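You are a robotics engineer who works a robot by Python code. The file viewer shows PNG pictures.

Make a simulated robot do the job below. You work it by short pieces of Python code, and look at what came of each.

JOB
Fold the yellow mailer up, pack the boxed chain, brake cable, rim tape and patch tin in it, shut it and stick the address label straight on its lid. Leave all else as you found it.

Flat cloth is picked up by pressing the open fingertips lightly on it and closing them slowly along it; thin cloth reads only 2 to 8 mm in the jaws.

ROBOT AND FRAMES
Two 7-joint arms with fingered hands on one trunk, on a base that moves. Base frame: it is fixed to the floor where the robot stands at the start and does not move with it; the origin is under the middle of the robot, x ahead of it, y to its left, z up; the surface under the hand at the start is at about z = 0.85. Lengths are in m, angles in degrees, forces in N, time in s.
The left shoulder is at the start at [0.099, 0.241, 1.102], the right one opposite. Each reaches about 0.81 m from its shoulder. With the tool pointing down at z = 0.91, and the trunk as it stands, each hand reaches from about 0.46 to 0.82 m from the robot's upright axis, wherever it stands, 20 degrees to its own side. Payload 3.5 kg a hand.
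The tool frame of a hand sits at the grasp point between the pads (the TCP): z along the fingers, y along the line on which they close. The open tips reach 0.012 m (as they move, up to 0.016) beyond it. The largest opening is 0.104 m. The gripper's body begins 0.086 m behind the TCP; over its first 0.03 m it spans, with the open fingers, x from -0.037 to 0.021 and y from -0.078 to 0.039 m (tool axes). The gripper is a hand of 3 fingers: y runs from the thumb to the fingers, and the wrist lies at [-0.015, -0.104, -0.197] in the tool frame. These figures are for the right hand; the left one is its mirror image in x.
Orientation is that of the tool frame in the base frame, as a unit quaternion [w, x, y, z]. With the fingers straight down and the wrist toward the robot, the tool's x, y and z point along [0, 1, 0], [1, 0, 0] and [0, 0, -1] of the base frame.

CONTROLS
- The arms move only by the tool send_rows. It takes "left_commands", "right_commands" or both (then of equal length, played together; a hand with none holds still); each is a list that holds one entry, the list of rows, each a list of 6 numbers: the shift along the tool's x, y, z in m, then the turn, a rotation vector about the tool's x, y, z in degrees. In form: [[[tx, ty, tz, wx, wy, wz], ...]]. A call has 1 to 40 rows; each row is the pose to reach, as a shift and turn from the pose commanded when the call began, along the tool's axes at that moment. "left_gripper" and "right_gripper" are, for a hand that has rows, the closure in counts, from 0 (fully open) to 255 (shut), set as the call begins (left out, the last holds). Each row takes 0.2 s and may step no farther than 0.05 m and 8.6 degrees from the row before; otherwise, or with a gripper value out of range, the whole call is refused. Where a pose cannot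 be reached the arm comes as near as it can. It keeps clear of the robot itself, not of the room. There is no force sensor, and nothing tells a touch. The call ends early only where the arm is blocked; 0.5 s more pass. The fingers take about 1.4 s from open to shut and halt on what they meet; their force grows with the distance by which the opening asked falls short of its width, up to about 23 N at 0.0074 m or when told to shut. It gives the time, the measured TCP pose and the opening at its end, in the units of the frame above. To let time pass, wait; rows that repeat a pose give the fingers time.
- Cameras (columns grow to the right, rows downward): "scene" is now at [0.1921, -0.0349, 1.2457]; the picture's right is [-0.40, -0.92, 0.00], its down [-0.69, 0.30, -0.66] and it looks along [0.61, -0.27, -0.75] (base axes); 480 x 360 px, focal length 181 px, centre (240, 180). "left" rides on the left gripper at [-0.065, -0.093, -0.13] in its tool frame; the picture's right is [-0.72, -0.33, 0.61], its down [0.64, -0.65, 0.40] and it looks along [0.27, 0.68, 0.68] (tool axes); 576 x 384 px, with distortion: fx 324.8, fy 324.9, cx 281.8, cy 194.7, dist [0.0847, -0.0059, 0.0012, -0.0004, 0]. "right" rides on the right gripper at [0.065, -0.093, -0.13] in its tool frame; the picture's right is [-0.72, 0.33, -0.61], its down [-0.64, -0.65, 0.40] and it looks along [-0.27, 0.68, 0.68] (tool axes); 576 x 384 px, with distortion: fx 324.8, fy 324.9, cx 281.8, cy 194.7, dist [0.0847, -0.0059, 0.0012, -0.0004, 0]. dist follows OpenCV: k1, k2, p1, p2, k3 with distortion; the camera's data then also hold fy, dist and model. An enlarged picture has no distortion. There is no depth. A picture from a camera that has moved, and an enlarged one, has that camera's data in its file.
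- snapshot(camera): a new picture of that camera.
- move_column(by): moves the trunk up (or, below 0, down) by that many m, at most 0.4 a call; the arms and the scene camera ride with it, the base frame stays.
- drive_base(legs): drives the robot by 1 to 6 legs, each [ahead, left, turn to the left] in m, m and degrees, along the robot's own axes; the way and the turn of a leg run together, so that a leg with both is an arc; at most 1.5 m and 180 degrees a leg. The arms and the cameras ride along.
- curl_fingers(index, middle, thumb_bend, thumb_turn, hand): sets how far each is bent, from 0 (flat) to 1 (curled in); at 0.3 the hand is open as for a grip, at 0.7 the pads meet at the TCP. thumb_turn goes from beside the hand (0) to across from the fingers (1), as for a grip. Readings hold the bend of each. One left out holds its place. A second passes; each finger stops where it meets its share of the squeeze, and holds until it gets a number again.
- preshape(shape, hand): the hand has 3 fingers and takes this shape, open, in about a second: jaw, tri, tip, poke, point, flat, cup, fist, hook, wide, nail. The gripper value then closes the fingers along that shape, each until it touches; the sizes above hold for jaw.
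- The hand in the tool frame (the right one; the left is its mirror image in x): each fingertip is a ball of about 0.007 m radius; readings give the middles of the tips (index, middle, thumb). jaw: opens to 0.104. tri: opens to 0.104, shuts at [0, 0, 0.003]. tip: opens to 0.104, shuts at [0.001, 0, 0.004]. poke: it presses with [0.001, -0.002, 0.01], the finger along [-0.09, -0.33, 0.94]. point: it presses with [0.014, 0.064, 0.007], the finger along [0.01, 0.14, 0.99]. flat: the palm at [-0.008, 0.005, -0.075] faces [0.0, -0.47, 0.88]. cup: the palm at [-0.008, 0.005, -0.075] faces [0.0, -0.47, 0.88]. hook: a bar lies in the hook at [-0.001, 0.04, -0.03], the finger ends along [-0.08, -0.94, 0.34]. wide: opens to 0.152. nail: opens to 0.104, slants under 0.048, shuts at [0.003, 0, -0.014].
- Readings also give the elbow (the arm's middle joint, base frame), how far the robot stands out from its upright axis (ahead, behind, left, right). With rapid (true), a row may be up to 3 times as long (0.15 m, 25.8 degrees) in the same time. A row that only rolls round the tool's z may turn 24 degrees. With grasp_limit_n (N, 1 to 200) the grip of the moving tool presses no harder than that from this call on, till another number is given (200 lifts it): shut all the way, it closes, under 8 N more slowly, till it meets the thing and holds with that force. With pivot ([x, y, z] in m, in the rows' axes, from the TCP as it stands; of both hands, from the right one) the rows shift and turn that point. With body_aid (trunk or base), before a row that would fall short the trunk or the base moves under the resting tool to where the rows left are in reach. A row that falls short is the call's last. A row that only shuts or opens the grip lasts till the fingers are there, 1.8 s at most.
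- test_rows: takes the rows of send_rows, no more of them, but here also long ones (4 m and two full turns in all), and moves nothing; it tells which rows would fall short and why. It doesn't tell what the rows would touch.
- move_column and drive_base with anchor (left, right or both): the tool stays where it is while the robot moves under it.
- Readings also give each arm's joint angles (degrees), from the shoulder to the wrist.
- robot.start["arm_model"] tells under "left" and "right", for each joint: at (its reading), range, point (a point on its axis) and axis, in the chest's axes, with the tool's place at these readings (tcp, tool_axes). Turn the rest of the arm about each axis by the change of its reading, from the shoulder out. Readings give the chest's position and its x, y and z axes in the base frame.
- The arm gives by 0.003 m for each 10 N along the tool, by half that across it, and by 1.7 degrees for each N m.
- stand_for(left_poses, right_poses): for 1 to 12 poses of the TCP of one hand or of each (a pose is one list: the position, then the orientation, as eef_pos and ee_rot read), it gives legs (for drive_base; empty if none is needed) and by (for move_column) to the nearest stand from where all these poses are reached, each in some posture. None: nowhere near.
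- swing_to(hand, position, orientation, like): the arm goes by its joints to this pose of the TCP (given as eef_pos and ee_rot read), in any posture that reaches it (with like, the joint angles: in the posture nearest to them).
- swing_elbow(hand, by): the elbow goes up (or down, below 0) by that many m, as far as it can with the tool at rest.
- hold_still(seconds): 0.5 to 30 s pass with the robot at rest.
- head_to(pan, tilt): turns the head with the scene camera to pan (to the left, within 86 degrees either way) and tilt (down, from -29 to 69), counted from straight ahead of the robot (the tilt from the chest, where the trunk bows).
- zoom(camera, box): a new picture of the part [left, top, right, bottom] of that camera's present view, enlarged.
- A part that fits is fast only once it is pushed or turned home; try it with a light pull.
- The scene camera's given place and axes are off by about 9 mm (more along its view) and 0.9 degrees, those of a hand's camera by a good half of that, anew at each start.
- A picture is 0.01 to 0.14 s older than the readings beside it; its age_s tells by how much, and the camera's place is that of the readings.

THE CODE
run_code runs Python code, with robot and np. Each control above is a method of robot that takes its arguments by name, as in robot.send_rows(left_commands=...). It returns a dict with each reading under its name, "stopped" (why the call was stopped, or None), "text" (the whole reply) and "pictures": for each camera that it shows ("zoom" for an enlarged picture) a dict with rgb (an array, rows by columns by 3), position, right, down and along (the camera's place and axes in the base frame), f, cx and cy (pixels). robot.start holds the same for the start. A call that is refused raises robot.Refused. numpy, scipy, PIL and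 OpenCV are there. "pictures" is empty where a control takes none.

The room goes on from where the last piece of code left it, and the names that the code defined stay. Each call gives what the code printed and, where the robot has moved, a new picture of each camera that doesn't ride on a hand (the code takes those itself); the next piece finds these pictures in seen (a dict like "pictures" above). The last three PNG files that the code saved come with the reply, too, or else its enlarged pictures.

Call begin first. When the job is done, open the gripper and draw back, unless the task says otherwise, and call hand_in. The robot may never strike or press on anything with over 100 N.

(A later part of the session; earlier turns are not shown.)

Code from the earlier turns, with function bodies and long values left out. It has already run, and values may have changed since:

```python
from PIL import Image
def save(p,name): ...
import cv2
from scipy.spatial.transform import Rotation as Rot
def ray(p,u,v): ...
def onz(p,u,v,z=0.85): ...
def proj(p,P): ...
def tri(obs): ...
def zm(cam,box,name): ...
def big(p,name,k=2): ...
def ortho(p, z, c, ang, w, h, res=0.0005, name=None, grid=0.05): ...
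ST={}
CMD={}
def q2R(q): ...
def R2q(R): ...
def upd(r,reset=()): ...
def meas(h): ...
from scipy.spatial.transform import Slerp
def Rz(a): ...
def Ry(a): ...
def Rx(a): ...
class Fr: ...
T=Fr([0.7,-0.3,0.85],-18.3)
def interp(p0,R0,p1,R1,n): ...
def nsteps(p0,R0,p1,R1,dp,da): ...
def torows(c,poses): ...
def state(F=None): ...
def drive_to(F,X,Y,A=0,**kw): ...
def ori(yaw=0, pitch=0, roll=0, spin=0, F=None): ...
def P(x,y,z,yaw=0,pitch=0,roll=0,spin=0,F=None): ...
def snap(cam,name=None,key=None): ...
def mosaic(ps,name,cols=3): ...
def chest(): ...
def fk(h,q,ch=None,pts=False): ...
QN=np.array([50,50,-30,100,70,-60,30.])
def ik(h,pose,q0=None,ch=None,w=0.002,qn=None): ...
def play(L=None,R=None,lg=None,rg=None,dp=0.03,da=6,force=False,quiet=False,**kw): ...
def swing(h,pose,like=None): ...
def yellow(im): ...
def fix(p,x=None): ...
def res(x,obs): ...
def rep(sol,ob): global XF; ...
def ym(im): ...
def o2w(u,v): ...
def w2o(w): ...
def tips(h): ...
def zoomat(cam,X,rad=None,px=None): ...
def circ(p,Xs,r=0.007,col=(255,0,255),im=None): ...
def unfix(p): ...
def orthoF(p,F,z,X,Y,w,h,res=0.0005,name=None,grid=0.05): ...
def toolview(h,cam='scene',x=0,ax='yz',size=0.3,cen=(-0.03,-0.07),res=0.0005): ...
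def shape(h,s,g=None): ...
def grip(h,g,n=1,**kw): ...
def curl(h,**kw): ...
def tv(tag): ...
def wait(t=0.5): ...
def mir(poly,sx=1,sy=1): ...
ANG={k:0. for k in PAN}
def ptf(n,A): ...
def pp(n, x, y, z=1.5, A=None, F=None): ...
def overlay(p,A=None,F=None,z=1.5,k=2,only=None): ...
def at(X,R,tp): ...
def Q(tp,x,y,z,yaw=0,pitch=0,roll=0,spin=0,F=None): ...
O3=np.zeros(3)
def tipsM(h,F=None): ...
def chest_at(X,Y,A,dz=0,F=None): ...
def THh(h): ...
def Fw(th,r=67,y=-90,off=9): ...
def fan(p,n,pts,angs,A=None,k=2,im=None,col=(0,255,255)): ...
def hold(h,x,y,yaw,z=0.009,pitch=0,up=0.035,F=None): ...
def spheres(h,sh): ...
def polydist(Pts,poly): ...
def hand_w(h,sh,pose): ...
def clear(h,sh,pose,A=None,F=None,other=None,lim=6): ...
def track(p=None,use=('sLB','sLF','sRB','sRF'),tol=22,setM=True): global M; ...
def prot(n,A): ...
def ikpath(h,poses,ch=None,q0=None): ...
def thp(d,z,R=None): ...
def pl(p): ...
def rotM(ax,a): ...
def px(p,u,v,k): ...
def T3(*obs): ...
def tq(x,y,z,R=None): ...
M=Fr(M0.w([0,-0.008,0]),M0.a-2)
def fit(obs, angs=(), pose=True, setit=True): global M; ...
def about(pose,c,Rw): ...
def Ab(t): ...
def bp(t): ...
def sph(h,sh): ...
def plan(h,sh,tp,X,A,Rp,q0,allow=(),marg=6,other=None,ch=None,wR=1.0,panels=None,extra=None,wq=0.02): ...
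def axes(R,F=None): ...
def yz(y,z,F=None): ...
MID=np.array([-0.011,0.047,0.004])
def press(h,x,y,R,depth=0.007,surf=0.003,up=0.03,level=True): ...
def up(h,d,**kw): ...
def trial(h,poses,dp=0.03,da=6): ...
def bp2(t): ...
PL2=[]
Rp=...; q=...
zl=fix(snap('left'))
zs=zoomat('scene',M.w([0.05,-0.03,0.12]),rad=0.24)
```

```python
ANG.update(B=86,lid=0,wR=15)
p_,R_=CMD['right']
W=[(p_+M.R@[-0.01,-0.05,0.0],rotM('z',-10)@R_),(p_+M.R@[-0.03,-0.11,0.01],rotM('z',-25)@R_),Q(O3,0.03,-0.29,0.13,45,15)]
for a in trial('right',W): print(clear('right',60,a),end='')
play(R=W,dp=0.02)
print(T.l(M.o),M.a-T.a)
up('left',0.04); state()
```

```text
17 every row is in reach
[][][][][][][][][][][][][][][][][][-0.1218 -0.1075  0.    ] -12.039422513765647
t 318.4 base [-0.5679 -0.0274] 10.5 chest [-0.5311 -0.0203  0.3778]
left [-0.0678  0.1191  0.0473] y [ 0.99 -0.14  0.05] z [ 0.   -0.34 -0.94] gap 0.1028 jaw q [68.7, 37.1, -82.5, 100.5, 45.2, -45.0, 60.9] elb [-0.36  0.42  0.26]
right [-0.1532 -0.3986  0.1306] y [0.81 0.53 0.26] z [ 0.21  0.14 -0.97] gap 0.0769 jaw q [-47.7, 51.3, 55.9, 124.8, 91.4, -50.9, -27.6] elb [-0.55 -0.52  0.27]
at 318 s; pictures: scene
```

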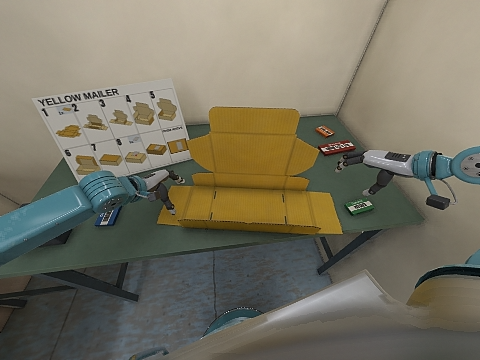

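```python
up('left',0.06)
upd(robot.move_column(by=0.09),('left','right'))
drive_to(T,-0.58,0.0,0); upd(robot.head_to(pan=-5,tilt=52))
pose=P(-0.15,-0.36,0.2,40,10); q=ik('right',pose,QN,qn=np.array([35,55,-35,100,80,-50,-20.]))[0]; print(q)
swing('right',pose,q); state()
p=track()
play(L=[Q(O3,-0.01,0.12,0.14,-45),Q(O3,-0.01,0.0,0.11,-70)])
print(clear('left',0,Q(O3,-0.01,0.0,0.01,-70),lim=15))
press('left',-0.01,0.0,ori(-70,F=M),depth=0.003)
M1=Fr(T.w([-0.085,-0.04,0]),T.a)
def reloc(pose,Fa,Fb): return (Fb.w(Fa.l(pose[0])),Fb.R@Fa.R.T@pose[1])
play(L=[reloc(CMD['left'],M,M1)],dp=0.01,da=2,quiet=True); M=M1
up('left',0.02); up('left',0.09)
p=track(); zs=zoomat('scene',M.w([0.02,0,0.08]),rad=0.25); Image.fromarray(overlay(zs)).save('a.png')
```

```text
[ 25.1598  85.8872 -36.389  110.7018 102.8114 -34.0814 -29.5127]
t 329.2 base [-0.5794 -0.0034] 0.0 chest [-0.562  -0.0007  0.4649]
left [-0.0606  0.0512  0.1976] y [ 0.95 -0.32  0.05] z [-0.06 -0.34 -0.94] gap 0.1031 jaw q [54.4, 30.4, -54.7, 100.6, 48.2, -64.0, 43.9] elb [-0.32  0.37  0.31]
right [-0.1484 -0.3611  0.1993] y [0.75 0.64 0.17] z [ 0.13  0.11 -0.98] gap 0.0776 jaw q [22.7, 85.2, -33.0, 110.1, 103.1, -35.3, -30.2] elb [-0.51 -0.54  0.43]
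sLB [ 58.5 104.8] sRB [  41.1 -132.2] shift [  6.7 -10.6] turn -4.2
[(-4.3, 'middle3', 'base'), (-3.3, 'index3', 'base'), (-2.3, 'thumb3', 'base'), (-1.3, 'middle3', 'table'), (9.0, 'index2', 'base'), (9.0, 'middle2', 'base')]
left press tips [[3.3, -54.6, 11.3], [20.6, -50.4, 10.6], [-30.0, 57.3, 10.0]] dz 2.2
left err(T) mm [-2.  -2.2  1. ] deg 0.3
too few slots
at 339 s; pictures: scene, a.png
```

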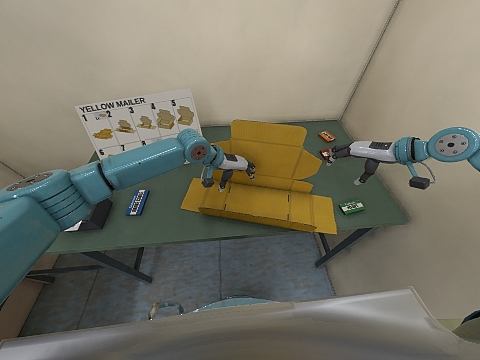

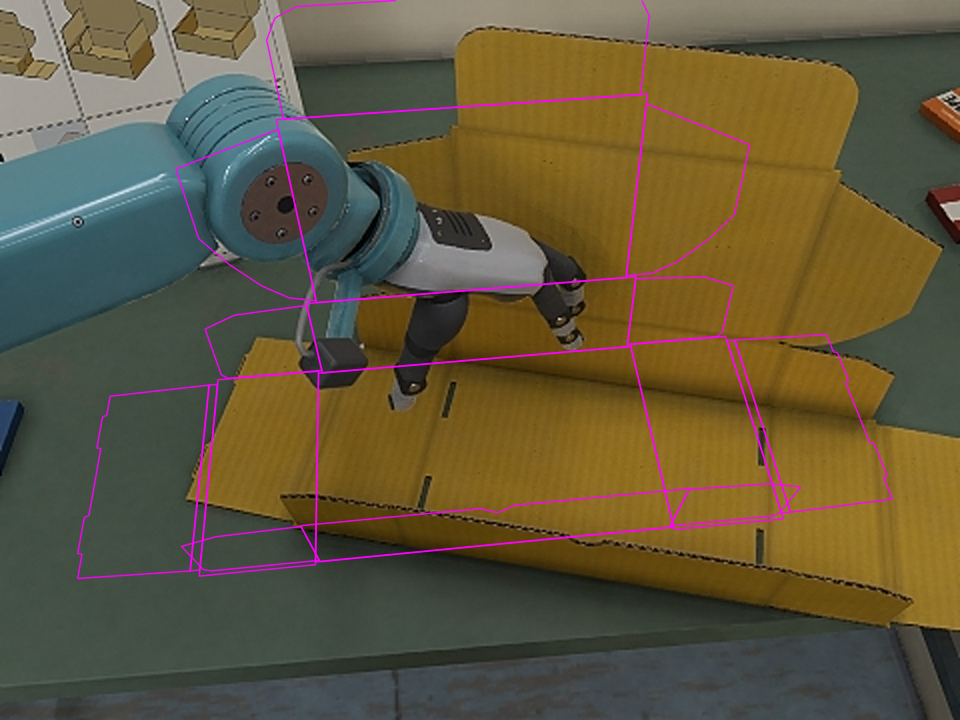

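```python
M=Fr(T.w([-0.117,-0.119,0]),T.a-16.2)
fit([(zs,449,400,2,'base',43.2,118.9),(zs,762,446,2,'base',43.2,-118.9),(zs,429,477,2,'base',-26.6,118.9),(zs,759,530,2,'base',-26.6,-118.9),(zs,187,497,2,'iL',-76,285.5),(zs,452,126,2,'lid',317,114.5),(zs,839,171,2,'lid',317,-114.5),(zs,940,248,2,'wR',286,-182.5),(zs,781,344,2,'B',159,-122),(zs,591,545,2,'F',-147.5,0,1.5),(zs,281,496,2,'eFL',-141,199,1.5),(zs,912,601,2,'eFR',-141,-199,1.5)],('B','lid','F','wR'))
print(T.l(M.o),M.a-T.a)
play(L=[P(-0.16,0.25,0.2,-45,5)],R=[P(-0.17,-0.33,0.25,40,5)])
print(clear('left',0,CMD['left'],lim=100),clear('right',60,CMD['right'],lim=100))
drive_to(T,-0.59,0.01,-12); upd(robot.head_to(pan=-2,tilt=52)); state()
p=track(); zs=zoomat('scene',M.w([0.02,0,0.08]),rad=0.25); Image.fromarray(overlay(zs)).save('a.png')
```

```text
dpose [ 0.4  1.2 -0.2] {'B': 89.2, 'lid': 0.4, 'F': 80.7, 'wR': 17.3} res [0.5 0.2 0.3 0.5 1.3 0.4 0.7 0.3 4.4 3.1 0.6 0.2]
[-0.1163 -0.118   0.    ] -16.419374636209806
left err(T) mm [-3.5  3.4 -0.4] deg 0.1
[] [(39.0, 'middle3', 'wR'), (46.1, 'index3', 'wR'), (48.5, 'middle2', 'wR'), (57.7, 'index2', 'wR'), (71.6, 'middle1', 'tuck'), (72.2, 'middle2', 'tuck'), (72.4, 'middle2', 'lid'), (72.9, 'middle3', 'lid'), (73.6, 'middle1', 'wR'), (74.1, 'middle3', 'tuck'), (74.4, 'index3', 'lid'), (76.8, 'index3', 'tuck'), (80.2, 'index2', 'tuck'), (80.6, 'index2', 'lid'), (80.7, 'index1', 'wR'), (84.2, 'middle1', 'lid'), (86.3, 'index1', 'tuck'), (95.7, 'index1', 'lid')]
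t 344.7 base [-0.5891  0.011 ] -11.8 chest [-0.5741  0.0081  0.4676]
left [-0.13    0.1722  0.1985] y [ 0.54 -0.84  0.08] z [ 0.04 -0.07 -1.  ] gap 0.1025 jaw q [61.1, 76.1, -70.5, 122.0, 77.1, -42.1, 0.5] elb [-0.36  0.5   0.42]
right [-0.2606 -0.3943  0.251 ] y [0.88 0.46 0.09] z [ 0.08  0.04 -1.  ] gap 0.0776 jaw q [28.6, 87.0, -29.5, 120.7, 92.7, -46.2, -10.7] elb [-0.63 -0.53  0.45]
sLB [ 42.  118.5] sRB [  41.6 -119.1] shift [-1.4 -0.2] turn -0.09
at 345 s; pictures: scene, a.png
```

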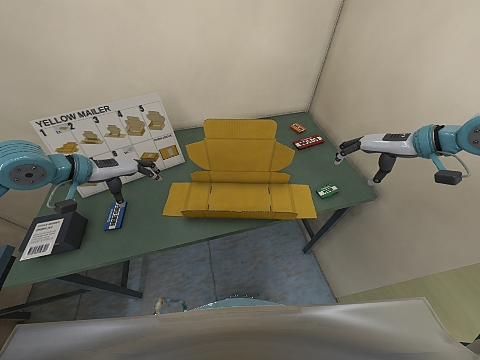

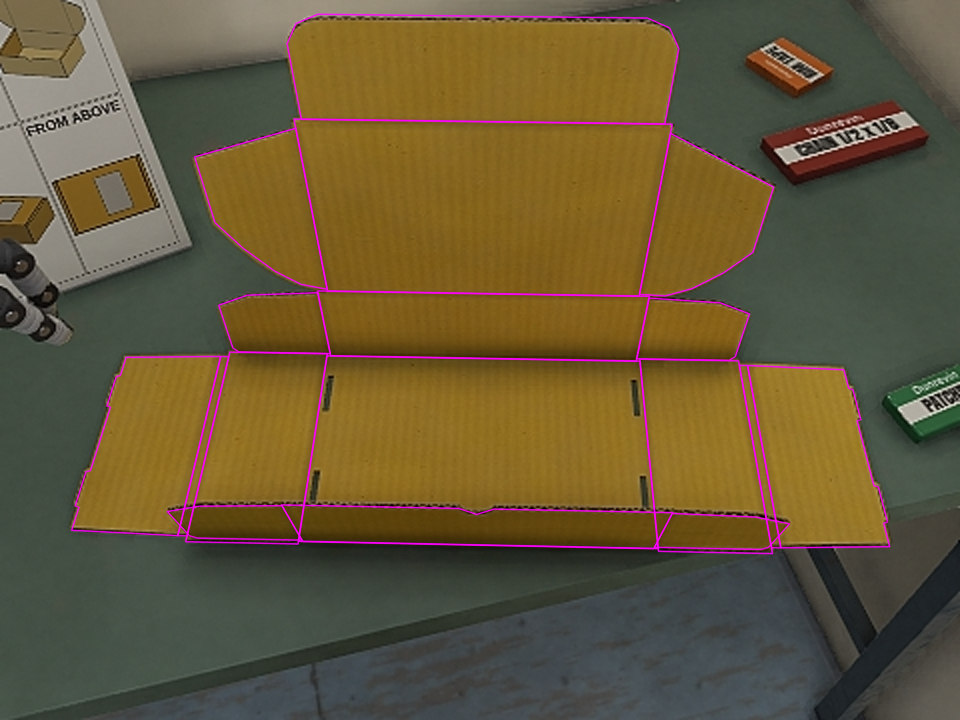

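```python
def setshape(h,s,g=None):
    shape(h,s,g); wait(1.0)
    if g is None: shape(h,s)
    print(h,s,ST[h+'_fingertips'])
setshape('right','point')
IX=np.array(ST['right_fingertips'][0])
play(L=[Q(O3,0.0,0.14,0.13,-60),Q(O3,0.012,0.045,0.11,-78)],lg=60)
print(clear('left',60,Q(O3,0.012,0.045,0.01,-78),{'F':133},lim=15))
press('left',0.012,0.045,ori(-78,F=M),depth=0.006)
def fp(t,r=62,y=-75): return at(pp('F',-81-r,y,-7.5,{'F':t}),ori(20,np.interp(t,[80,135],[10,0]),F=M),IX)
for t in (70,90,110,135): print(t,clear('right','point',fp(t),{'F':max(t,81)},other=(60,CMD['left'])))
W=[(fp(68)[0]+[0,0,0.07],fp(68)[1]),fp(68)]
trial('right',W+[fp(t) for t in (90,110,135)]);
```

```text
right point [[0.0138, 0.0632, 0.0004], [-0.0099, -0.0066, -0.0572], [0.018, 0.0311, -0.0263]]
[(-4.3, 'middle3', 'base'), (-3.5, 'index3', 'base'), (-2.5, 'thumb3', 'base'), (-1.3, 'middle3', 'table'), (7.6, 'middle2', 'base'), (9.0, 'index2', 'base')]
left press tips [[14.4, -1.9, 12.1], [30.8, 1.1, 11.7], [1.5, 91.6, 12.3]] dz 6.8
70 []
90 [(-3.1, 'index2', 'F'), (-2.8, 'index3', 'F')]
110 [(-2.2, 'index3', 'F'), (1.7, 'index2', 'F')]
135 [(-1.1, 'index3', 'F')]
11 right hand would fall short: row 4, 5, 6 (row 4: joint 4 at its end (1 is at the shoulder); short by 0.011 m and 1.0 degrees; another posture of the arm reaches the last pose; with body_aid the robot looks for a place from which the rows are in reach)
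at 353 s; pictures: scene
```

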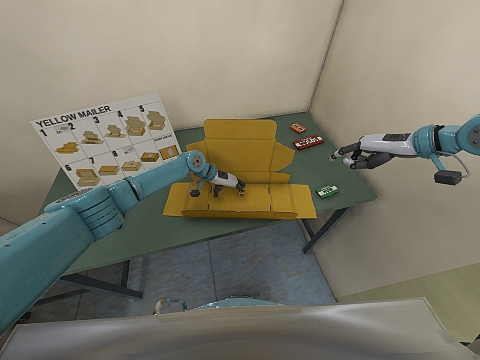

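```python
def fp(t,r=62,y=-75): return at(pp('F',-81-r,y,-7.5,{'F':t}),ori(42,np.interp(t,[80,135],[5,0]),F=M),IX)
W=[(fp(68)[0]+[0,0,0.05],fp(68)[1]),fp(68)]
for a in trial('right',W): print(clear('right','point',a,other=(60,CMD['left'])),end='')
for t in (110,135): print(t,clear('right','point',fp(t),{'F':max(t,81)},other=(60,CMD['left'])))
play(R=W)
play(R=[fp(t) for t in range(75,136,5)],dp=0.01)
zl=fix(snap('left')); a=fan(zl,'F',[('F',-147.5,0),('F',-158.5,60)],range(100,146,5),k=1.6)
play(R=[fp(t) for t in range(130,69,-5)],dp=0.012); wait(1)
zl=fix(snap('left')); b=fan(zl,'F',[('F',-147.5,0),('F',-158.5,60)],range(70,111,5),k=1.6)
mosaic([a,b],'a.png',2)
```

```text
8 every row is in reach
[][][][][][][][(4.7, 'index2', 'F')]110 [(-2.3, 'index3', 'F'), (-0.4, 'index2', 'F')]
135 [(-1.1, 'index3', 'F')]
right err(T) mm [-1.6 -2.1  1.9] deg 0.2
at 363 s; pictures: scene, a.png
```

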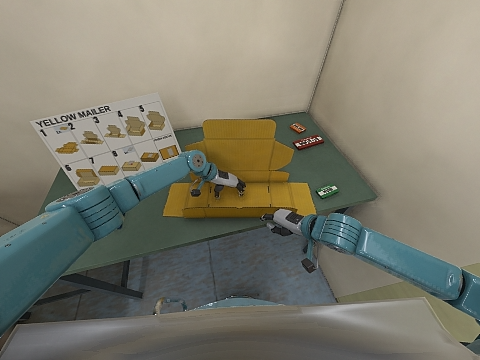

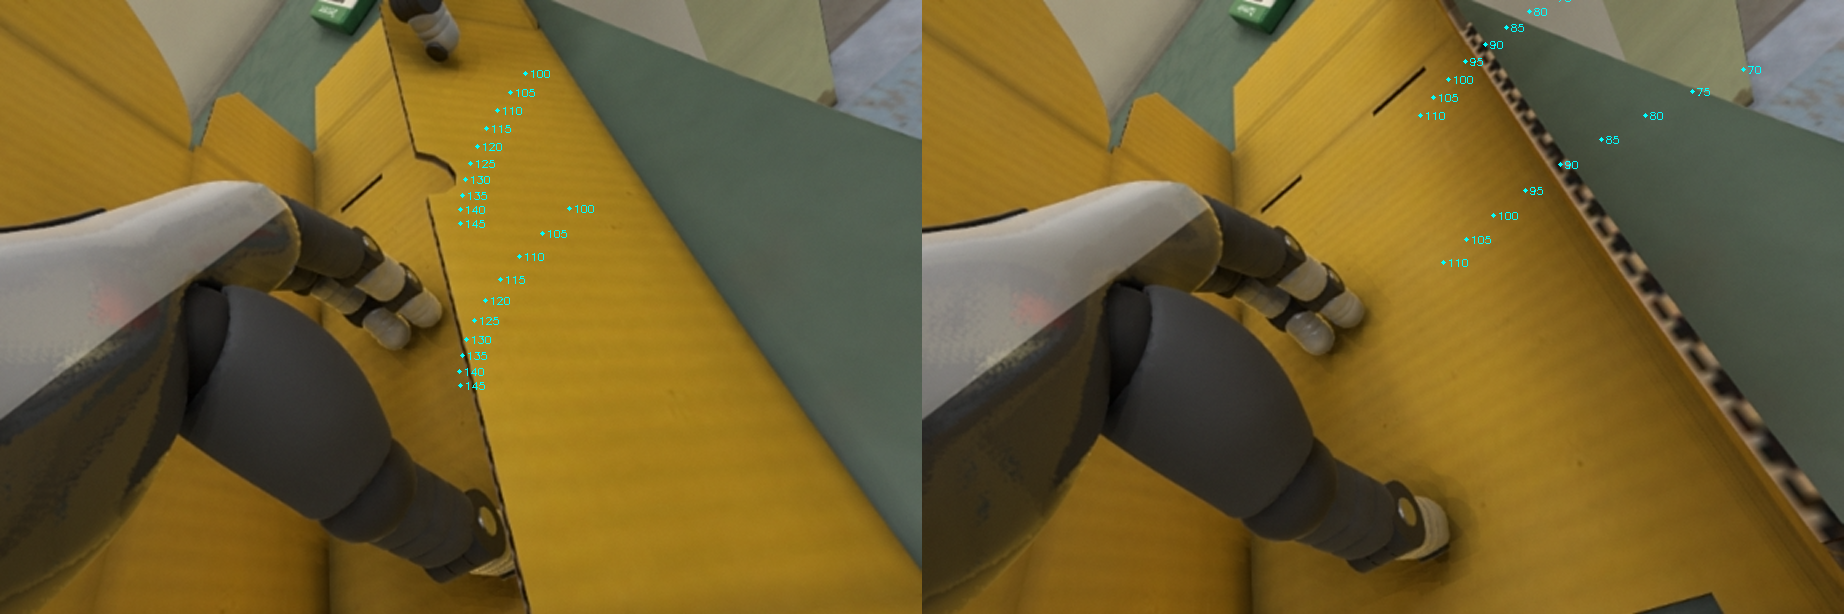

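```python
ANG.update(F=90)
def earpath(h,ear,angs,Rfun,other,q,rr=60,zz=52,sh='point',marg=3):
    sx=-1 if ear[1]=='F' else 1; sy=1 if ear[2]=='L' else -1; ix=np.array([0.012*(1 if h=='right' else -1),0.066,-0.001]); ixr=np.array(ST[h+'_fingertips'][0]); out=[]
    for t in angs:
        A={ear:max(t,ANG[ear])}; X=pp(ear,sx*(81+zz),sy*(122+rr),-7.5,{ear:t})
        pose,q,c=plan(h,sh,ix,X,A,Rfun(t),q,allow=[('index',ear)],marg=marg,other=other)
        out.append((t,pose[1])); print(t,round(c,1),q.round(),axes(pose[1]),clear(h,sh,pose,A,other=other,lim=4))
    sl=Slerp([t for t,_ in out],Rot.from_matrix([R for _,R in out]))
    return lambda t: at(pp(ear,sx*(81+zz),sy*(122+rr),-7.5,{ear:t}),sl(np.clip(t,angs[0],angs[-1])).as_matrix(),ixr)
eFR=earpath('right','eFR',[-15,15,45,75,105,140],lambda t:ori(np.interp(t,[0,140],[35,75]),-10,F=M),(60,CMD['left']),np.array(ST['right_joint angles']))
W=[(CMD['right'][0]+M.R@[-0.005,-0.04,0.02],CMD['right'][1]),eFR(-15)]
for a in trial('right',W): print(clear('right','point',a),end='')
trial('right',W+[eFR(t) for t in range(0,141,10)]);
```

```text
-15 0.2 [ 15.  63. -44. 127.  42. -59.  23.] y[ 0.79  0.59 -0.17] z[-0.16 -0.07 -0.98] []
15 1.3 [  5.  62. -40. 125.  23. -45.  27.] y[0.81 0.59 0.04] z[ 0.09 -0.04 -1.  ] [(-1.2, 'index2', 'eFR'), (-0.4, 'index3', 'eFR')]
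45 0.7 [ 19.  58. -44. 116.  44. -49.   9.] y[ 0.73  0.68 -0.03] z[ 0.   -0.05 -1.  ] [(-0.8, 'index2', 'eFR'), (-0.2, 'index3', 'eFR')]
75 0.3 [ 32.  51. -48. 106.  57. -59.  -9.] y[ 0.59  0.8  -0.13] z[-0.06 -0.12 -0.99] [(-0.6, 'index2', 'eFR'), (-0.0, 'index3', 'eFR')]
105 0.1 [ 39.  44. -51.  99.  62. -65. -20.] y[ 0.44  0.88 -0.17] z[-0.06 -0.16 -0.99] [(0.2, 'index3', 'eFR'), (0.8, 'index2', 'eFR')]
140 0.0 [ 42.  39. -54.  96.  65. -68. -29.] y[ 0.27  0.95 -0.17] z[-0.04 -0.17 -0.98] [(0.2, 'index3', 'eFR'), (2.8, 'index2', 'eFR')]
3 every row is in reach
[][][(5.8, 'index2', 'eFR')]18 every row is in reach
at 363 s; pictures: scene
```

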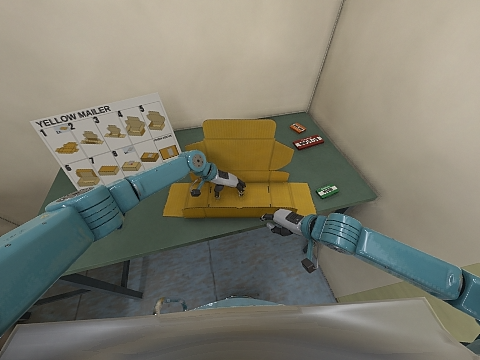

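```python
play(R=W)
play(R=[eFR(t) for t in range(-10,61,10)],dp=0.012)
z0=zoomat('scene',M.w([-0.04,-0.12,0.05]),rad=0.1); a=overlay(z0,{'eFR':60},only=['F','eFR','base'])
play(R=[eFR(t) for t in range(65,136,10)],dp=0.012)
zl=fix(snap('left')); b=overlay(zl,{'eFR':135},k=1.6,only=['F','eFR'])
play(R=[eFR(t) for t in range(125,64,-10)],dp=0.015); up('right',0.06)
z1=zoomat('scene',M.w([-0.04,-0.12,0.05]),rad=0.1); zl=fix(snap('left'))
c=fan(z1,'eFR',[('eFR',-141,-199)],range(60,121,10)); d=fan(zl,'eFR',[('eFR',-141,-199)],range(60,121,10),k=1.6)
mosaic([a,b],'a.png',2); mosaic([c,d],'b.png',2)
```

```text
at 373 s; pictures: scene, a.png, b.png
```

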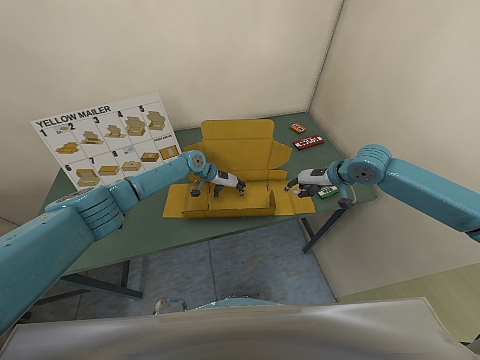

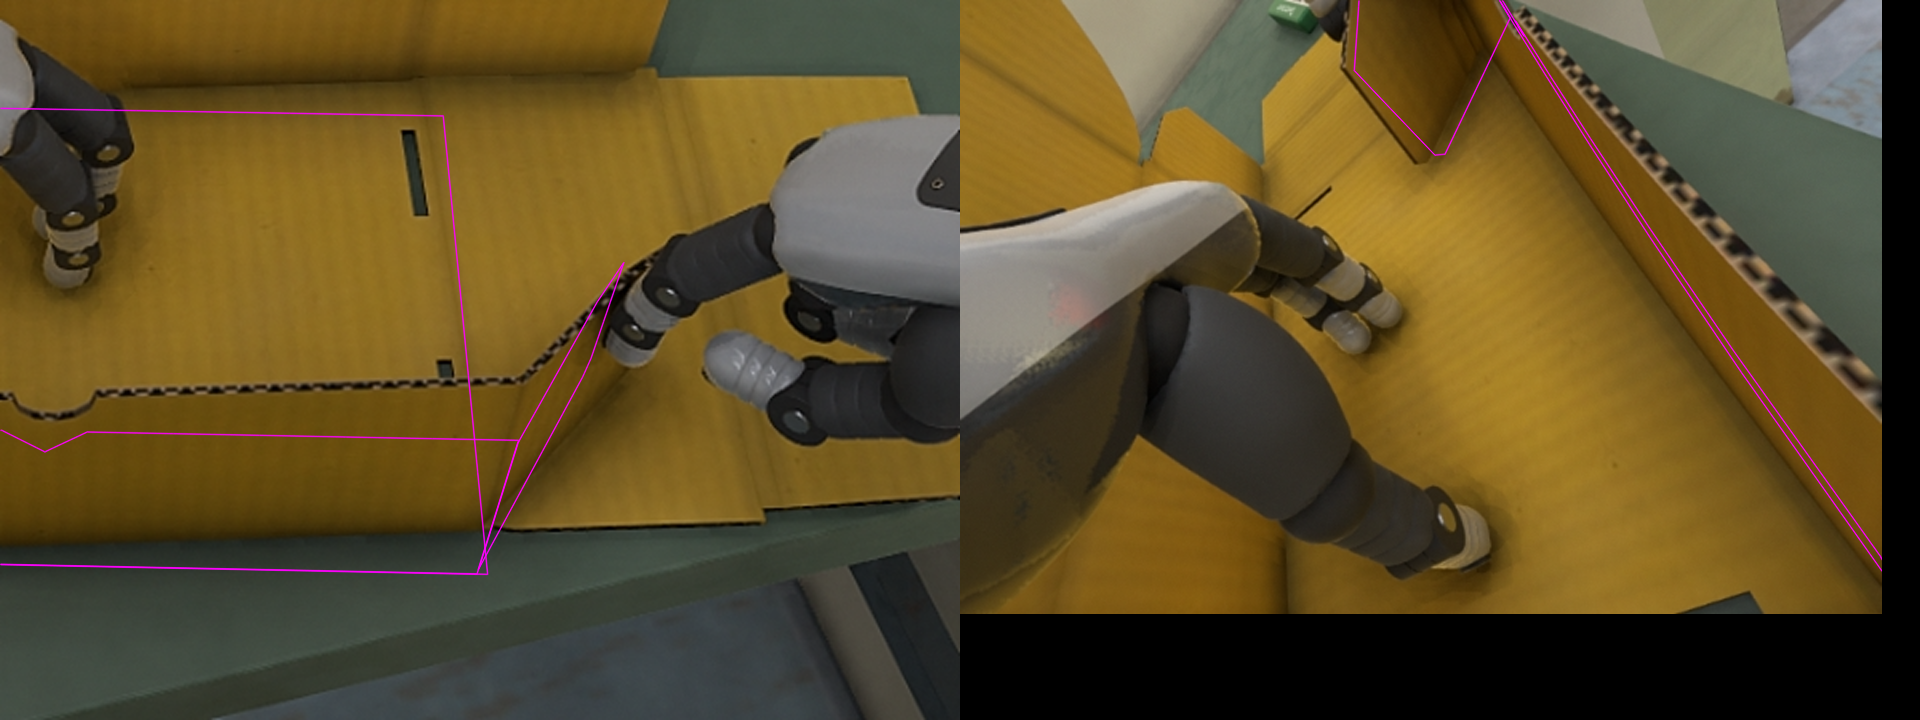

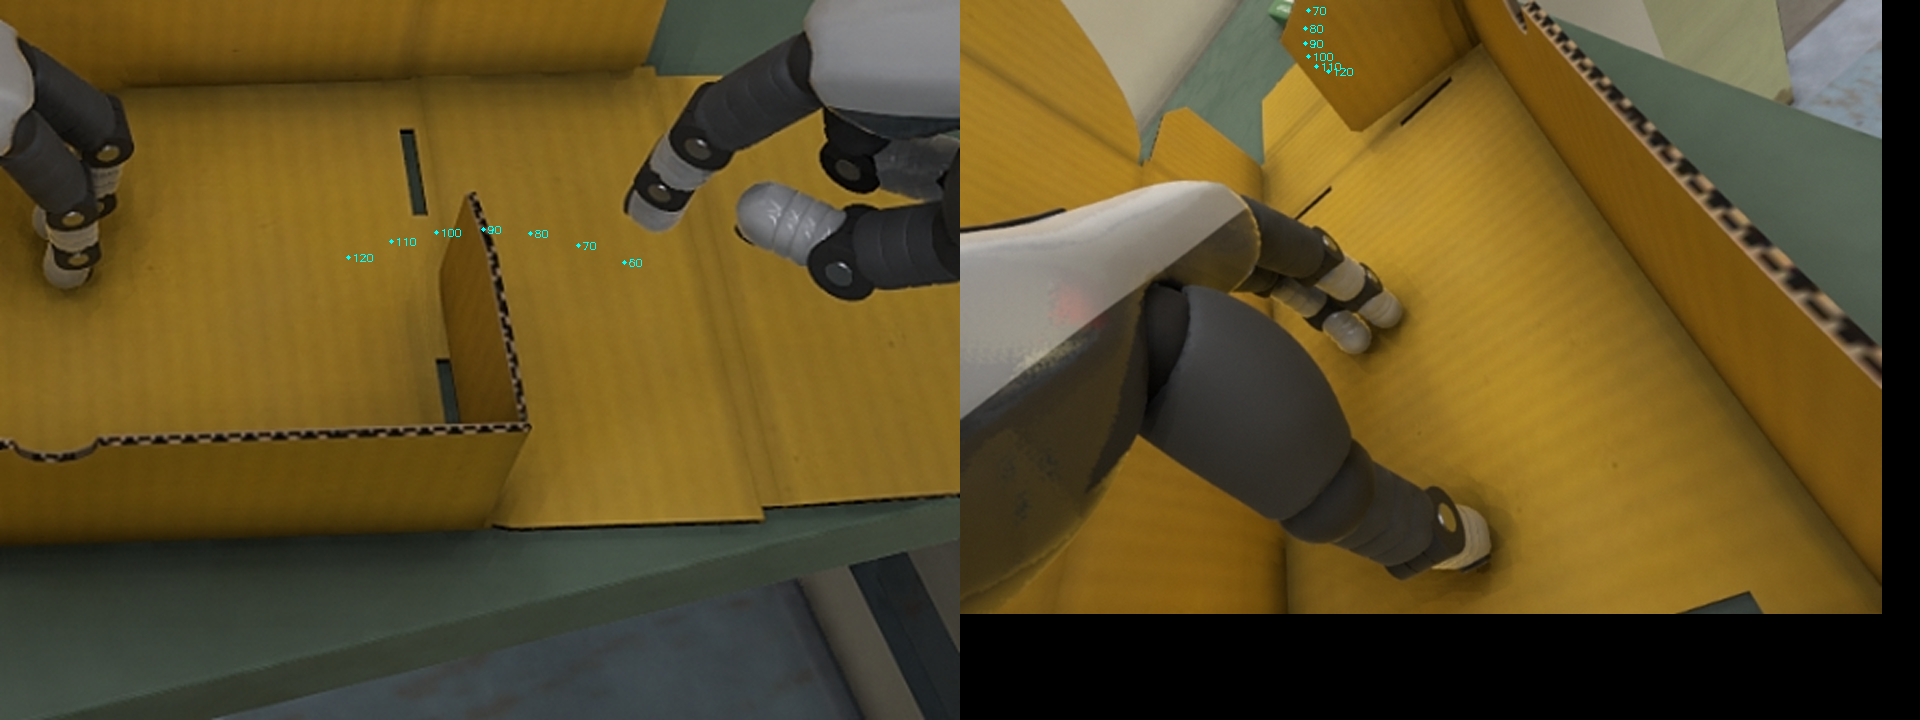

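```python
ANG.update(eFR=92)
fit([(z1,414,173,2,'base',43.2,-118.9),(z1,443,359,2,'base',-26.6,-118.9),(z1,764,520,2,'oR',-83,-203.5),(z1,908,77,2,'iR',76,-285.5)][:3]+[(zl,1426-960,102,1.6,'base',-43.2,-118.9),(z1,528,428,2,'F',-158.5,-122,1.5),(z1,57,459,2,'F',-147.5,0,1.5),(z1,472,194,2,'eFR',-141,-199,1.5),(zl,1282-960,41,1.6,'eFR',-141,-199,3),(zl,1354-960,131,1.6,'eFR',-86,-197,3)],('F','eFR'))
zs=zoomat('scene',M.w([0.02,0,0.08]),rad=0.22); Image.fromarray(overlay(zs)).save('a.png')
```

```text
dpose [7.1 2.5 3.5] {'F': 82.1, 'eFR': 91.6} res [1.1 0.7 0.3 1.4 0.3 0.5 0.7 1.5 2. ]
at 373 s; pictures: a.png
```

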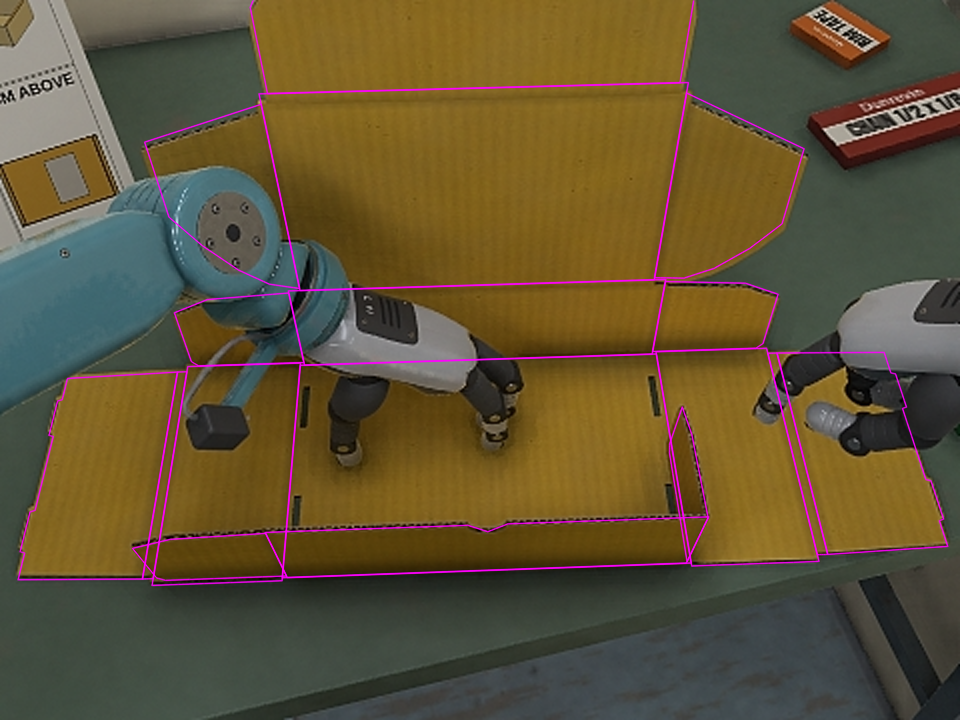

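```python
up('left',0.03); grip('left',0)
print(clear('left',0,Q(O3,-0.012,0.04,0.01,-80),{'B':96},lim=15))
press('left',-0.012,0.04,ori(-80,F=M),depth=0.008)
p=track()
eBR=earpath('right','eBR',[-15,10,35,60,85,110,140],lambda t:ori(np.interp(t,[0,140],[25,65]),np.interp(t,[0,60],[5,-5]),F=M),(0,CMD['left']),np.array(ST['right_joint angles']),rr=62,zz=48)
e0=eBR(-15)
W=[(e0[0]+M.R@[-0.07,-0.05,0.04],e0[1]),(e0[0]+M.R@[0.0,-0.045,0.0],e0[1]),e0]
for a in trial('right',W): print(clear('right','point',a),end='')
trial('right',W+[eBR(t) for t in range(0,141,10)]);
```

```text
[(-4.3, 'middle3', 'base'), (-3.3, 'index3', 'base'), (-2.3, 'thumb3', 'base'), (-1.3, 'middle3', 'table'), (9.0, 'index2', 'base'), (9.0, 'middle2', 'base'), (13.8, 'wrist', 'wL')]
left press tips [[-8.8, -17.7, 10.0], [7.0, -15.1, 10.5], [-23.6, 100.7, 8.1]] dz 6.4
sLB [ 46.2 104.5] sRB [  42.9 -118.8] shift [ 1.4 -6.5] turn -0.85
-15 0.4 [ 34.  41. -46.  84.  44. -41.   8.] y[0.9  0.42 0.11] z[ 0.11  0.04 -0.99] [(2.8, 'thumb3', 'eBR')]
10 0.0 [ 34.  45. -46.  89.  48. -44.   6.] y[0.88 0.46 0.06] z[ 0.06  0.02 -1.  ] [(0.2, 'index2', 'eBR'), (0.2, 'index3', 'eBR')]
35 0.0 [ 35.  47. -48.  91.  55. -48.  -1.] y[ 0.83  0.56 -0.01] z[-0.   -0.01 -1.  ] [(0.2, 'index3', 'eBR'), (3.2, 'index2', 'eBR')]
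60 0.0 [ 38.  47. -50.  92.  59. -54.  -7.] y[ 0.75  0.66 -0.08] z[-0.06 -0.06 -1.  ] [(0.2, 'index3', 'eBR'), (3.9, 'index2', 'eBR')]
85 0.0 [ 40.  45. -52.  92.  62. -55. -14.] y[ 0.66  0.75 -0.09] z[-0.05 -0.07 -1.  ] [(0.2, 'index3', 'eBR'), (2.1, 'index2', 'eBR')]
110 0.0 [ 43.  41. -53.  88.  65. -57. -22.] y[ 0.56  0.82 -0.09] z[-0.04 -0.08 -1.  ] [(-0.5, 'index2', 'eBR'), (0.1, 'index3', 'eBR')]
140 0.6 [ 41.  38. -52.  83.  69. -48. -35.] y[0.48 0.87 0.06] z[ 0.1   0.01 -1.  ] [(-0.9, 'index2', 'eBR'), (-0.2, 'index3', 'eBR')]
7 every row is in reach
[][][][][][][(0.7, 'thumb3', 'eBR')]22 every row is in reach
at 381 s; pictures: scene, 659_zoom.png
```

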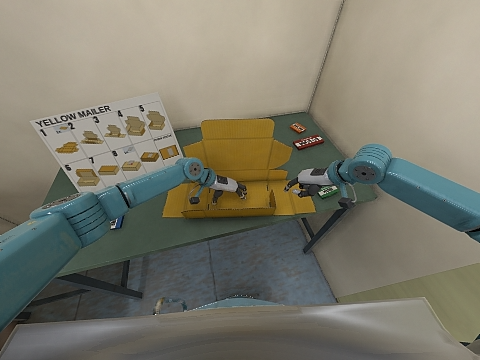

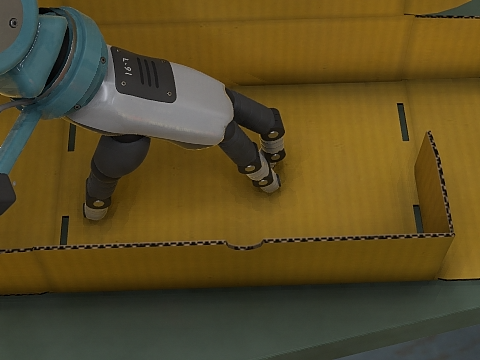

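```python
Ra=Rz(M.a+0.85); M=Fr(M.o-Ra@np.array([0.0014,-0.0065,0]),M.a+0.85)
_track=track
def track(*a,**k):
    global M
    old=M; p=_track(*a,**k)
    return p
import inspect
def track(p=None,use=('sLB','sLF','sRB','sRF'),tol=20,setM=True):
    global M
    p=fix(p) if p is not None else zoomat('scene',M.w([0,0,0]),rad=0.125)
    g=np.asarray(p['rgb']).astype(np.float32)[...,0]
    bg=cv2.morphologyEx(cv2.GaussianBlur(g,(0,0),0.8),cv2.MORPH_CLOSE,np.ones((15,15),np.uint8)); d=1-g/np.maximum(bg,1)
    n,lab,st,ce=cv2.connectedComponentsWithStats((d>0.3).astype(np.uint8))
    SL=dict(sLB=(43.2,118.9),sLF=(-43.2,118.9),sRB=(43.2,-118.9),sRF=(-43.2,-118.9)); a=[];b=[]
    for f in use:
        X=np.r_[SL[f],3]/1e3; best=None
        for i in range(1,n):
            if not 15<st[i,4]<1500: continue
            w=onz(p,*ce[i],0.853); dd=np.linalg.norm(M.l(w)-X)*1e3
            if dd<tol:
                yy,xx=np.nonzero(lab==i); Wp=np.array([M.l(onz(p,u,v,0.853)) for u,v in zip(xx,yy)])*1e3; ev=np.sqrt(np.linalg.eigvalsh(np.cov(Wp[:,:2].T))*12)
                if 30<ev[1]<37 and ev[0]<7 and (best is None or dd<best[0]): best=(dd,w,f)
        if best: a.append(X[:2]);b.append(M.l(best[1])[:2]);print(f,(M.l(best[1])[:2]*1e3).round(1),end=' ')
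    if len(a)>=2:
        a=np.array(a);b=np.array(b);a0=a-a.mean(0);b0=b-b.mean(0); an=np.degrees(np.arctan2((a0[:,0]*b0[:,1]-a0[:,1]*b0[:,0]).sum(),(a0*b0).sum()))
        R2=Rz(an)[:2,:2]; t=b.mean(0)-R2@a.mean(0); rs=np.abs(a@R2.T+t-b).max()*1e3; print('shift',(t*1e3).round(1),'turn',round(an,2),'res',round(rs,1))
        if setM and rs<1.5: M=Fr(M.w([t[0],t[1],0]),M.a+an)
    else: print('too few slots')
    return p
p=track()
e0=eBR(-15)
W=[(e0[0]+M.R@[-0.07,-0.05,0.04],e0[1]),(e0[0]+M.R@[0.0,-0.045,0.003],e0[1]),(e0[0]+[0,0,0.003],e0[1])]
play(R=W,dp=0.02)
z0=zoomat('scene',M.w([0.04,-0.12,0.05]),rad=0.1); a=overlay(z0,only=['B','eBR','base','wR'])
play(R=[eBR(t) for t in range(-5,66,10)],dp=0.012)
z0=zoomat('scene',M.w([0.04,-0.12,0.05]),rad=0.1); b=overlay(z0,{'eBR':65},only=['B','eBR','base','wR'])
mosaic([a,b],'a.png',2)
```

```text
sLB [ 46.3 104.8] sRB [  42.9 -118.8] shift [ 1.4 -6.3] turn -0.86 res 7.1
right err(T) mm [ 1.8 -5.8  3.3] deg 1.6
at 386 s; pictures: scene, a.png
```

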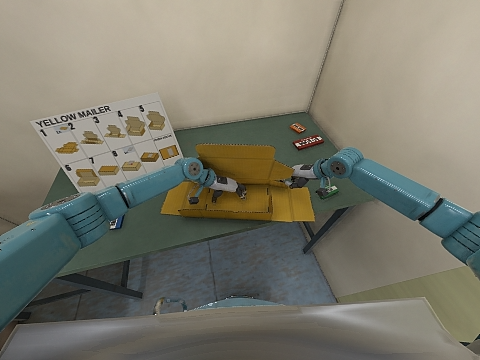

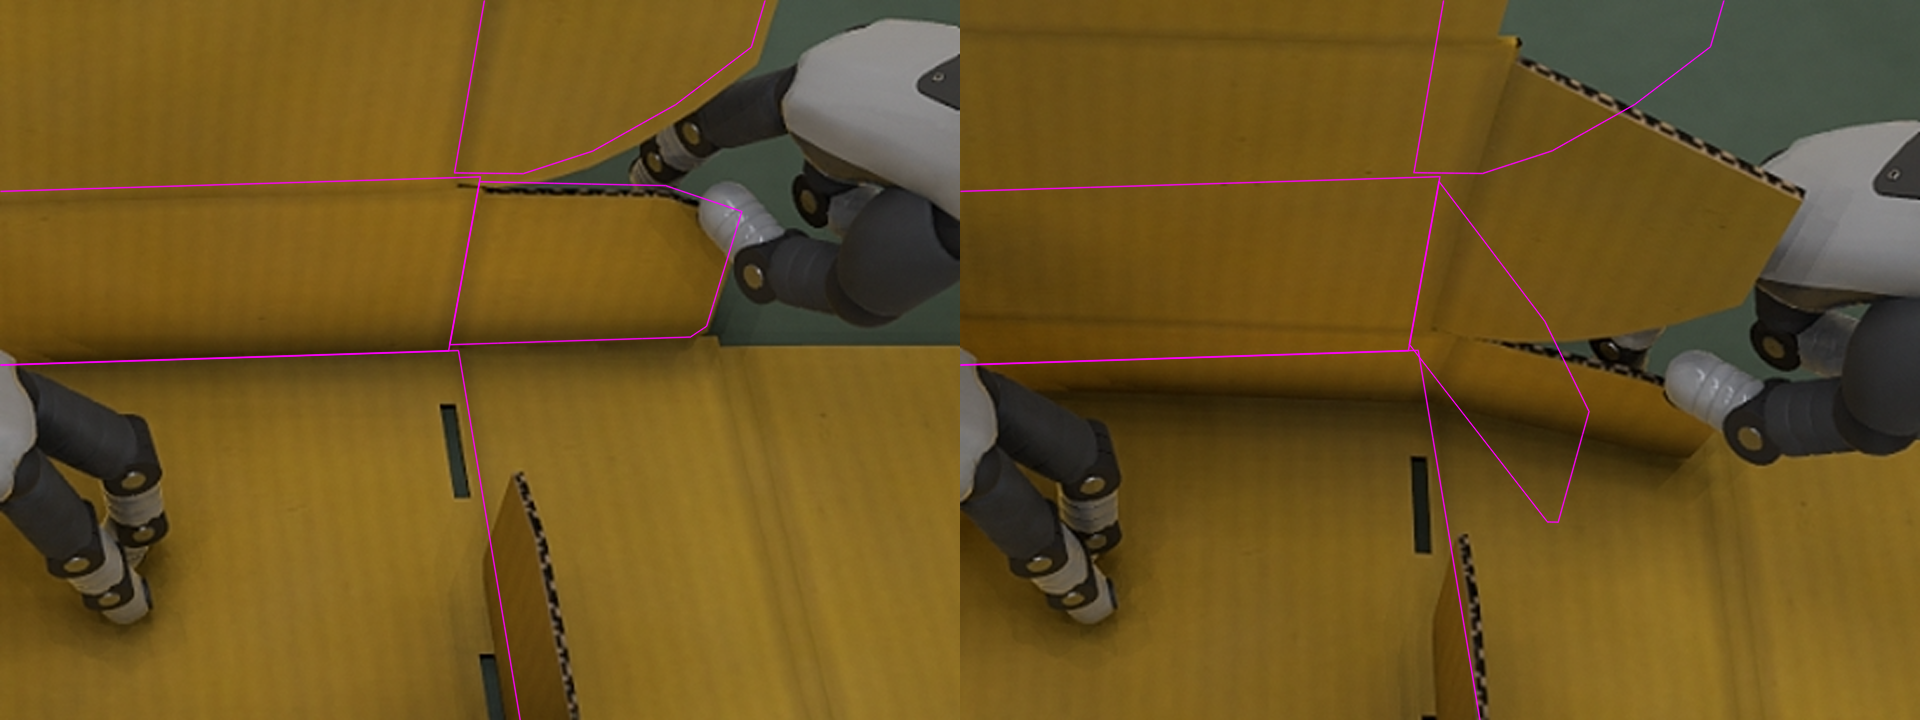

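```python
play(R=[eBR(t) for t in range(55,-16,-10)],dp=0.012)
play(R=[(e0[0]+M.R@[-0.005,-0.05,0.005],e0[1]),(e0[0]+M.R@[-0.06,-0.07,0.05],e0[1])],dp=0.02)
up('left',0.025)
zs=zoomat('scene',M.w([0.02,0,0.08]),rad=0.2); zr=fix(snap('right')); mosaic([overlay(zs),overlay(zr,k=1.6,only=['B','eBR','wR','eFR'])],'a.png',2)
```

```text
at 393 s; pictures: scene, a.png
```

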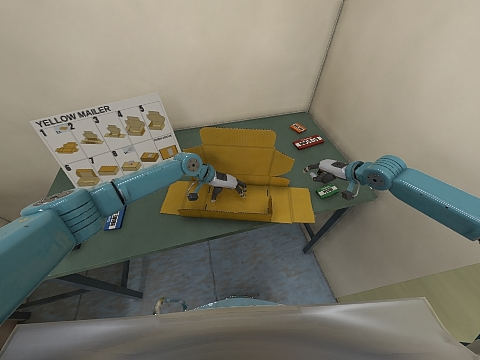

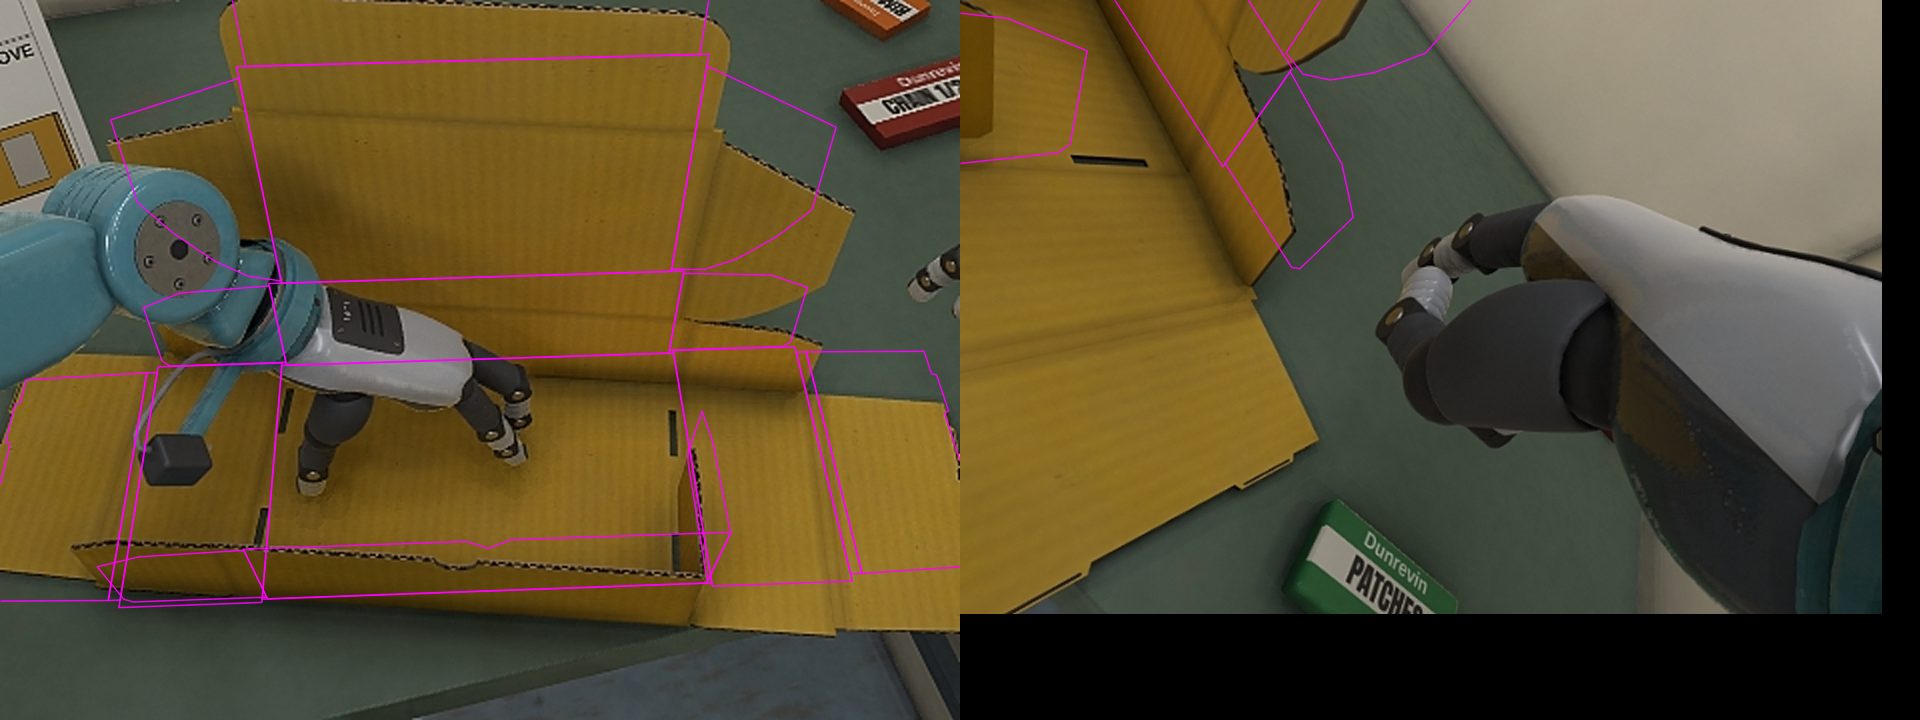

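```python
fit([(zs,673,433,2,'base',43.2,-118.9),(zs,286,410,2,'base',43.2,118.9),(zs,676,534,2,'base',-26.6,-118.9),(zs,836,634,2,'oR',-83,-203.5),(zs,943,403,2,'iR',76,-285.5),(zs,233,107,2,'lid',317,114.5),(zs,723,130,2,'lid',317,-114.5),(zs,853,212,2,'wR',286,-182.5),(zs,108,144,2,'wL',286,182.5),(zs,682,319,2,'B',159,-122),(zs,457,567,2,'F',-147.5,0,1.5),(zs,73,548,2,'eFL',-141,199,1.5),(zs,821,346,2,'eBR',141,-199,1.5),(zs,693,449,2,'eFR',-141,-199,1.5),(zr,1109-960,160,1.6,'base',43.2,-118.9),(zr,1293-960,230,1.6,'eBR',141,-199,1.5),(zr,1236-960,63,1.6,'B',159,-122,1.5)],('B','lid','F','wR','wL','eBR','eFR'))
print(T.l(M.o),M.a-T.a)
for yaw,pit in [(-35,0),(-35,5),(-20,0),(-50,0)]:
    R=ori(yaw,pit,F=M); pose=Q(np.array([0.011,0.059,0.004]),0.066,-0.04,0.01,yaw,pit)
    print(yaw,pit,ikpath('left',[pose],q0=ST['left_joint angles']),[c for c in clear('left',0,pose,{'B':90},lim=12) if c[2] not in('base','table')])
```

```text
dpose [-11.6   6.3  -6.2] {'B': 96.5, 'lid': -0.6, 'F': 82.8, 'wR': 16.7, 'wL': -0.7, 'eBR': 2.1, 'eFR': 91.4} res [0.1 0.5 0.1 0.9 0.5 0.7 0.2 0.4 0.1 5.6 0.1 0.7 0.9 0.3 1.3 0.5 0.5]
[-0.12   -0.1087  0.    ] -19.167348492012838
-35 0 (['0/33'], array([ 51.,  10., -75.,  71.,  36., -47.,  22.])) [(3.0, 'middle2', 'B'), (3.4, 'middle1', 'B'), (4.4, 'middle3', 'B')]
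-35 5 (['0/35'], array([ 47.,  12., -73.,  73.,  30., -42.,  24.])) [(4.1, 'middle2', 'B'), (5.1, 'middle3', 'B'), (6.4, 'middle1', 'B')]
-20 0 (['0/30'], array([ 51.,   7., -79.,  73.,  22., -55.,  48.])) [(2.7, 'middle2', 'B'), (3.1, 'middle1', 'B'), (4.2, 'middle3', 'B')]
-50 0 (['0/34'], array([ 53.,  11., -74.,  64.,  57., -43.,  -8.])) [(3.6, 'middle2', 'B'), (3.7, 'middle1', 'B'), (4.8, 'middle3', 'B')]
at 393 s; pictures: none, as the robot has not moved
```

```python
LM=np.array([0.011,0.059,0.004])
Rl=ori(-35,-2,F=M); pose=Q(LM,0.048,-0.035,0.04,-35,-2); c=M.l(pose[0])
play(L=[(CMD['left'][0]+M.R@[-0.005,-0.01,0.01],ori(-55,F=M))])
print(clear('left',0,pose,lim=10))
press('left',c[0],c[1],Rl,depth=0.008)
p_,R_=CMD['left']; play(L=[(p_+M.R@[0.0255,0,0],R_)],dp=0.006,quiet=True); print(tipsM('left'))
ANG.update(B=87)
eBR=earpath('right','eBR',[-18,10,35,60,85,110,140],lambda t:ori(np.interp(t,[0,140],[35,65]),np.interp(t,[0,60],[10,0]),F=M),(0,CMD['left']),np.array(ST['right_joint angles']),rr=66,zz=38)
zs=zoomat('scene',M.w([0.02,0,0.08]),rad=0.2); zr=fix(snap('right')); mosaic([overlay(zs),overlay(zr,k=1.6,only=['B','eBR','wR','eFR'])],'a.png',2)
```

```text
[]
left press tips [[38.5, -47.5, 11.1], [48.6, -32.3, 11.2], [-55.0, 26.3, 9.0]] dz 6.8
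[[ 62.6 -51.1  11.3]
 [ 74.3 -40.1  10.5]
 [-30.7  21.1   8.5]]
-18 4.7 [ 10.  31. -27.  91.   5. -25.  23.] y[0.84 0.37 0.41] z[ 0.41  0.07 -0.91] [(-0.7, 'index1', 'eBR'), (1.0, 'thumb3', 'eBR'), (2.7, 'index2', 'eBR')]
10 1.1 [ 23.  42. -32.  91.  53. -49.  -5.] y[0.82 0.57 0.04] z[-0.    0.08 -1.  ] [(-0.8, 'index2', 'eBR'), (0.2, 'index3', 'eBR')]
35 0.0 [ 20.  45. -34.  96.  53. -46. -10.] y[0.74 0.67 0.07] z[ 0.05  0.04 -1.  ] [(0.2, 'index3', 'eBR'), (1.8, 'index2', 'eBR')]
60 0.0 [ 23.  45. -36.  99.  55. -52. -12.] y[0.67 0.74 0.01] z[ 0.01  0.   -1.  ] [(0.2, 'index3', 'eBR'), (3.9, 'index2', 'eBR')]
85 0.0 [ 25.  43. -38.  99.  56. -54. -16.] y[0.6 0.8 0. ] z[ 0. -0. -1.] [(0.2, 'index3', 'eBR'), (2.8, 'index2', 'eBR')]
110 0.0 [ 28.  39. -41.  96.  57. -55. -20.] y[0.53 0.85 0.  ] z[ 0.01 -0.   -1.  ] [(0.2, 'index3', 'eBR'), (0.8, 'index2', 'eBR')]
140 0.2 [ 31.  35. -42.  89.  60. -52. -29.] y[0.46 0.89 0.06] z[ 0.07  0.04 -1.  ] [(-0.7, 'index2', 'eBR'), (-0.1, 'index3', 'eBR'), (22.6, 'index3', 'other index1')]
at 399 s; pictures: scene, a.png
```

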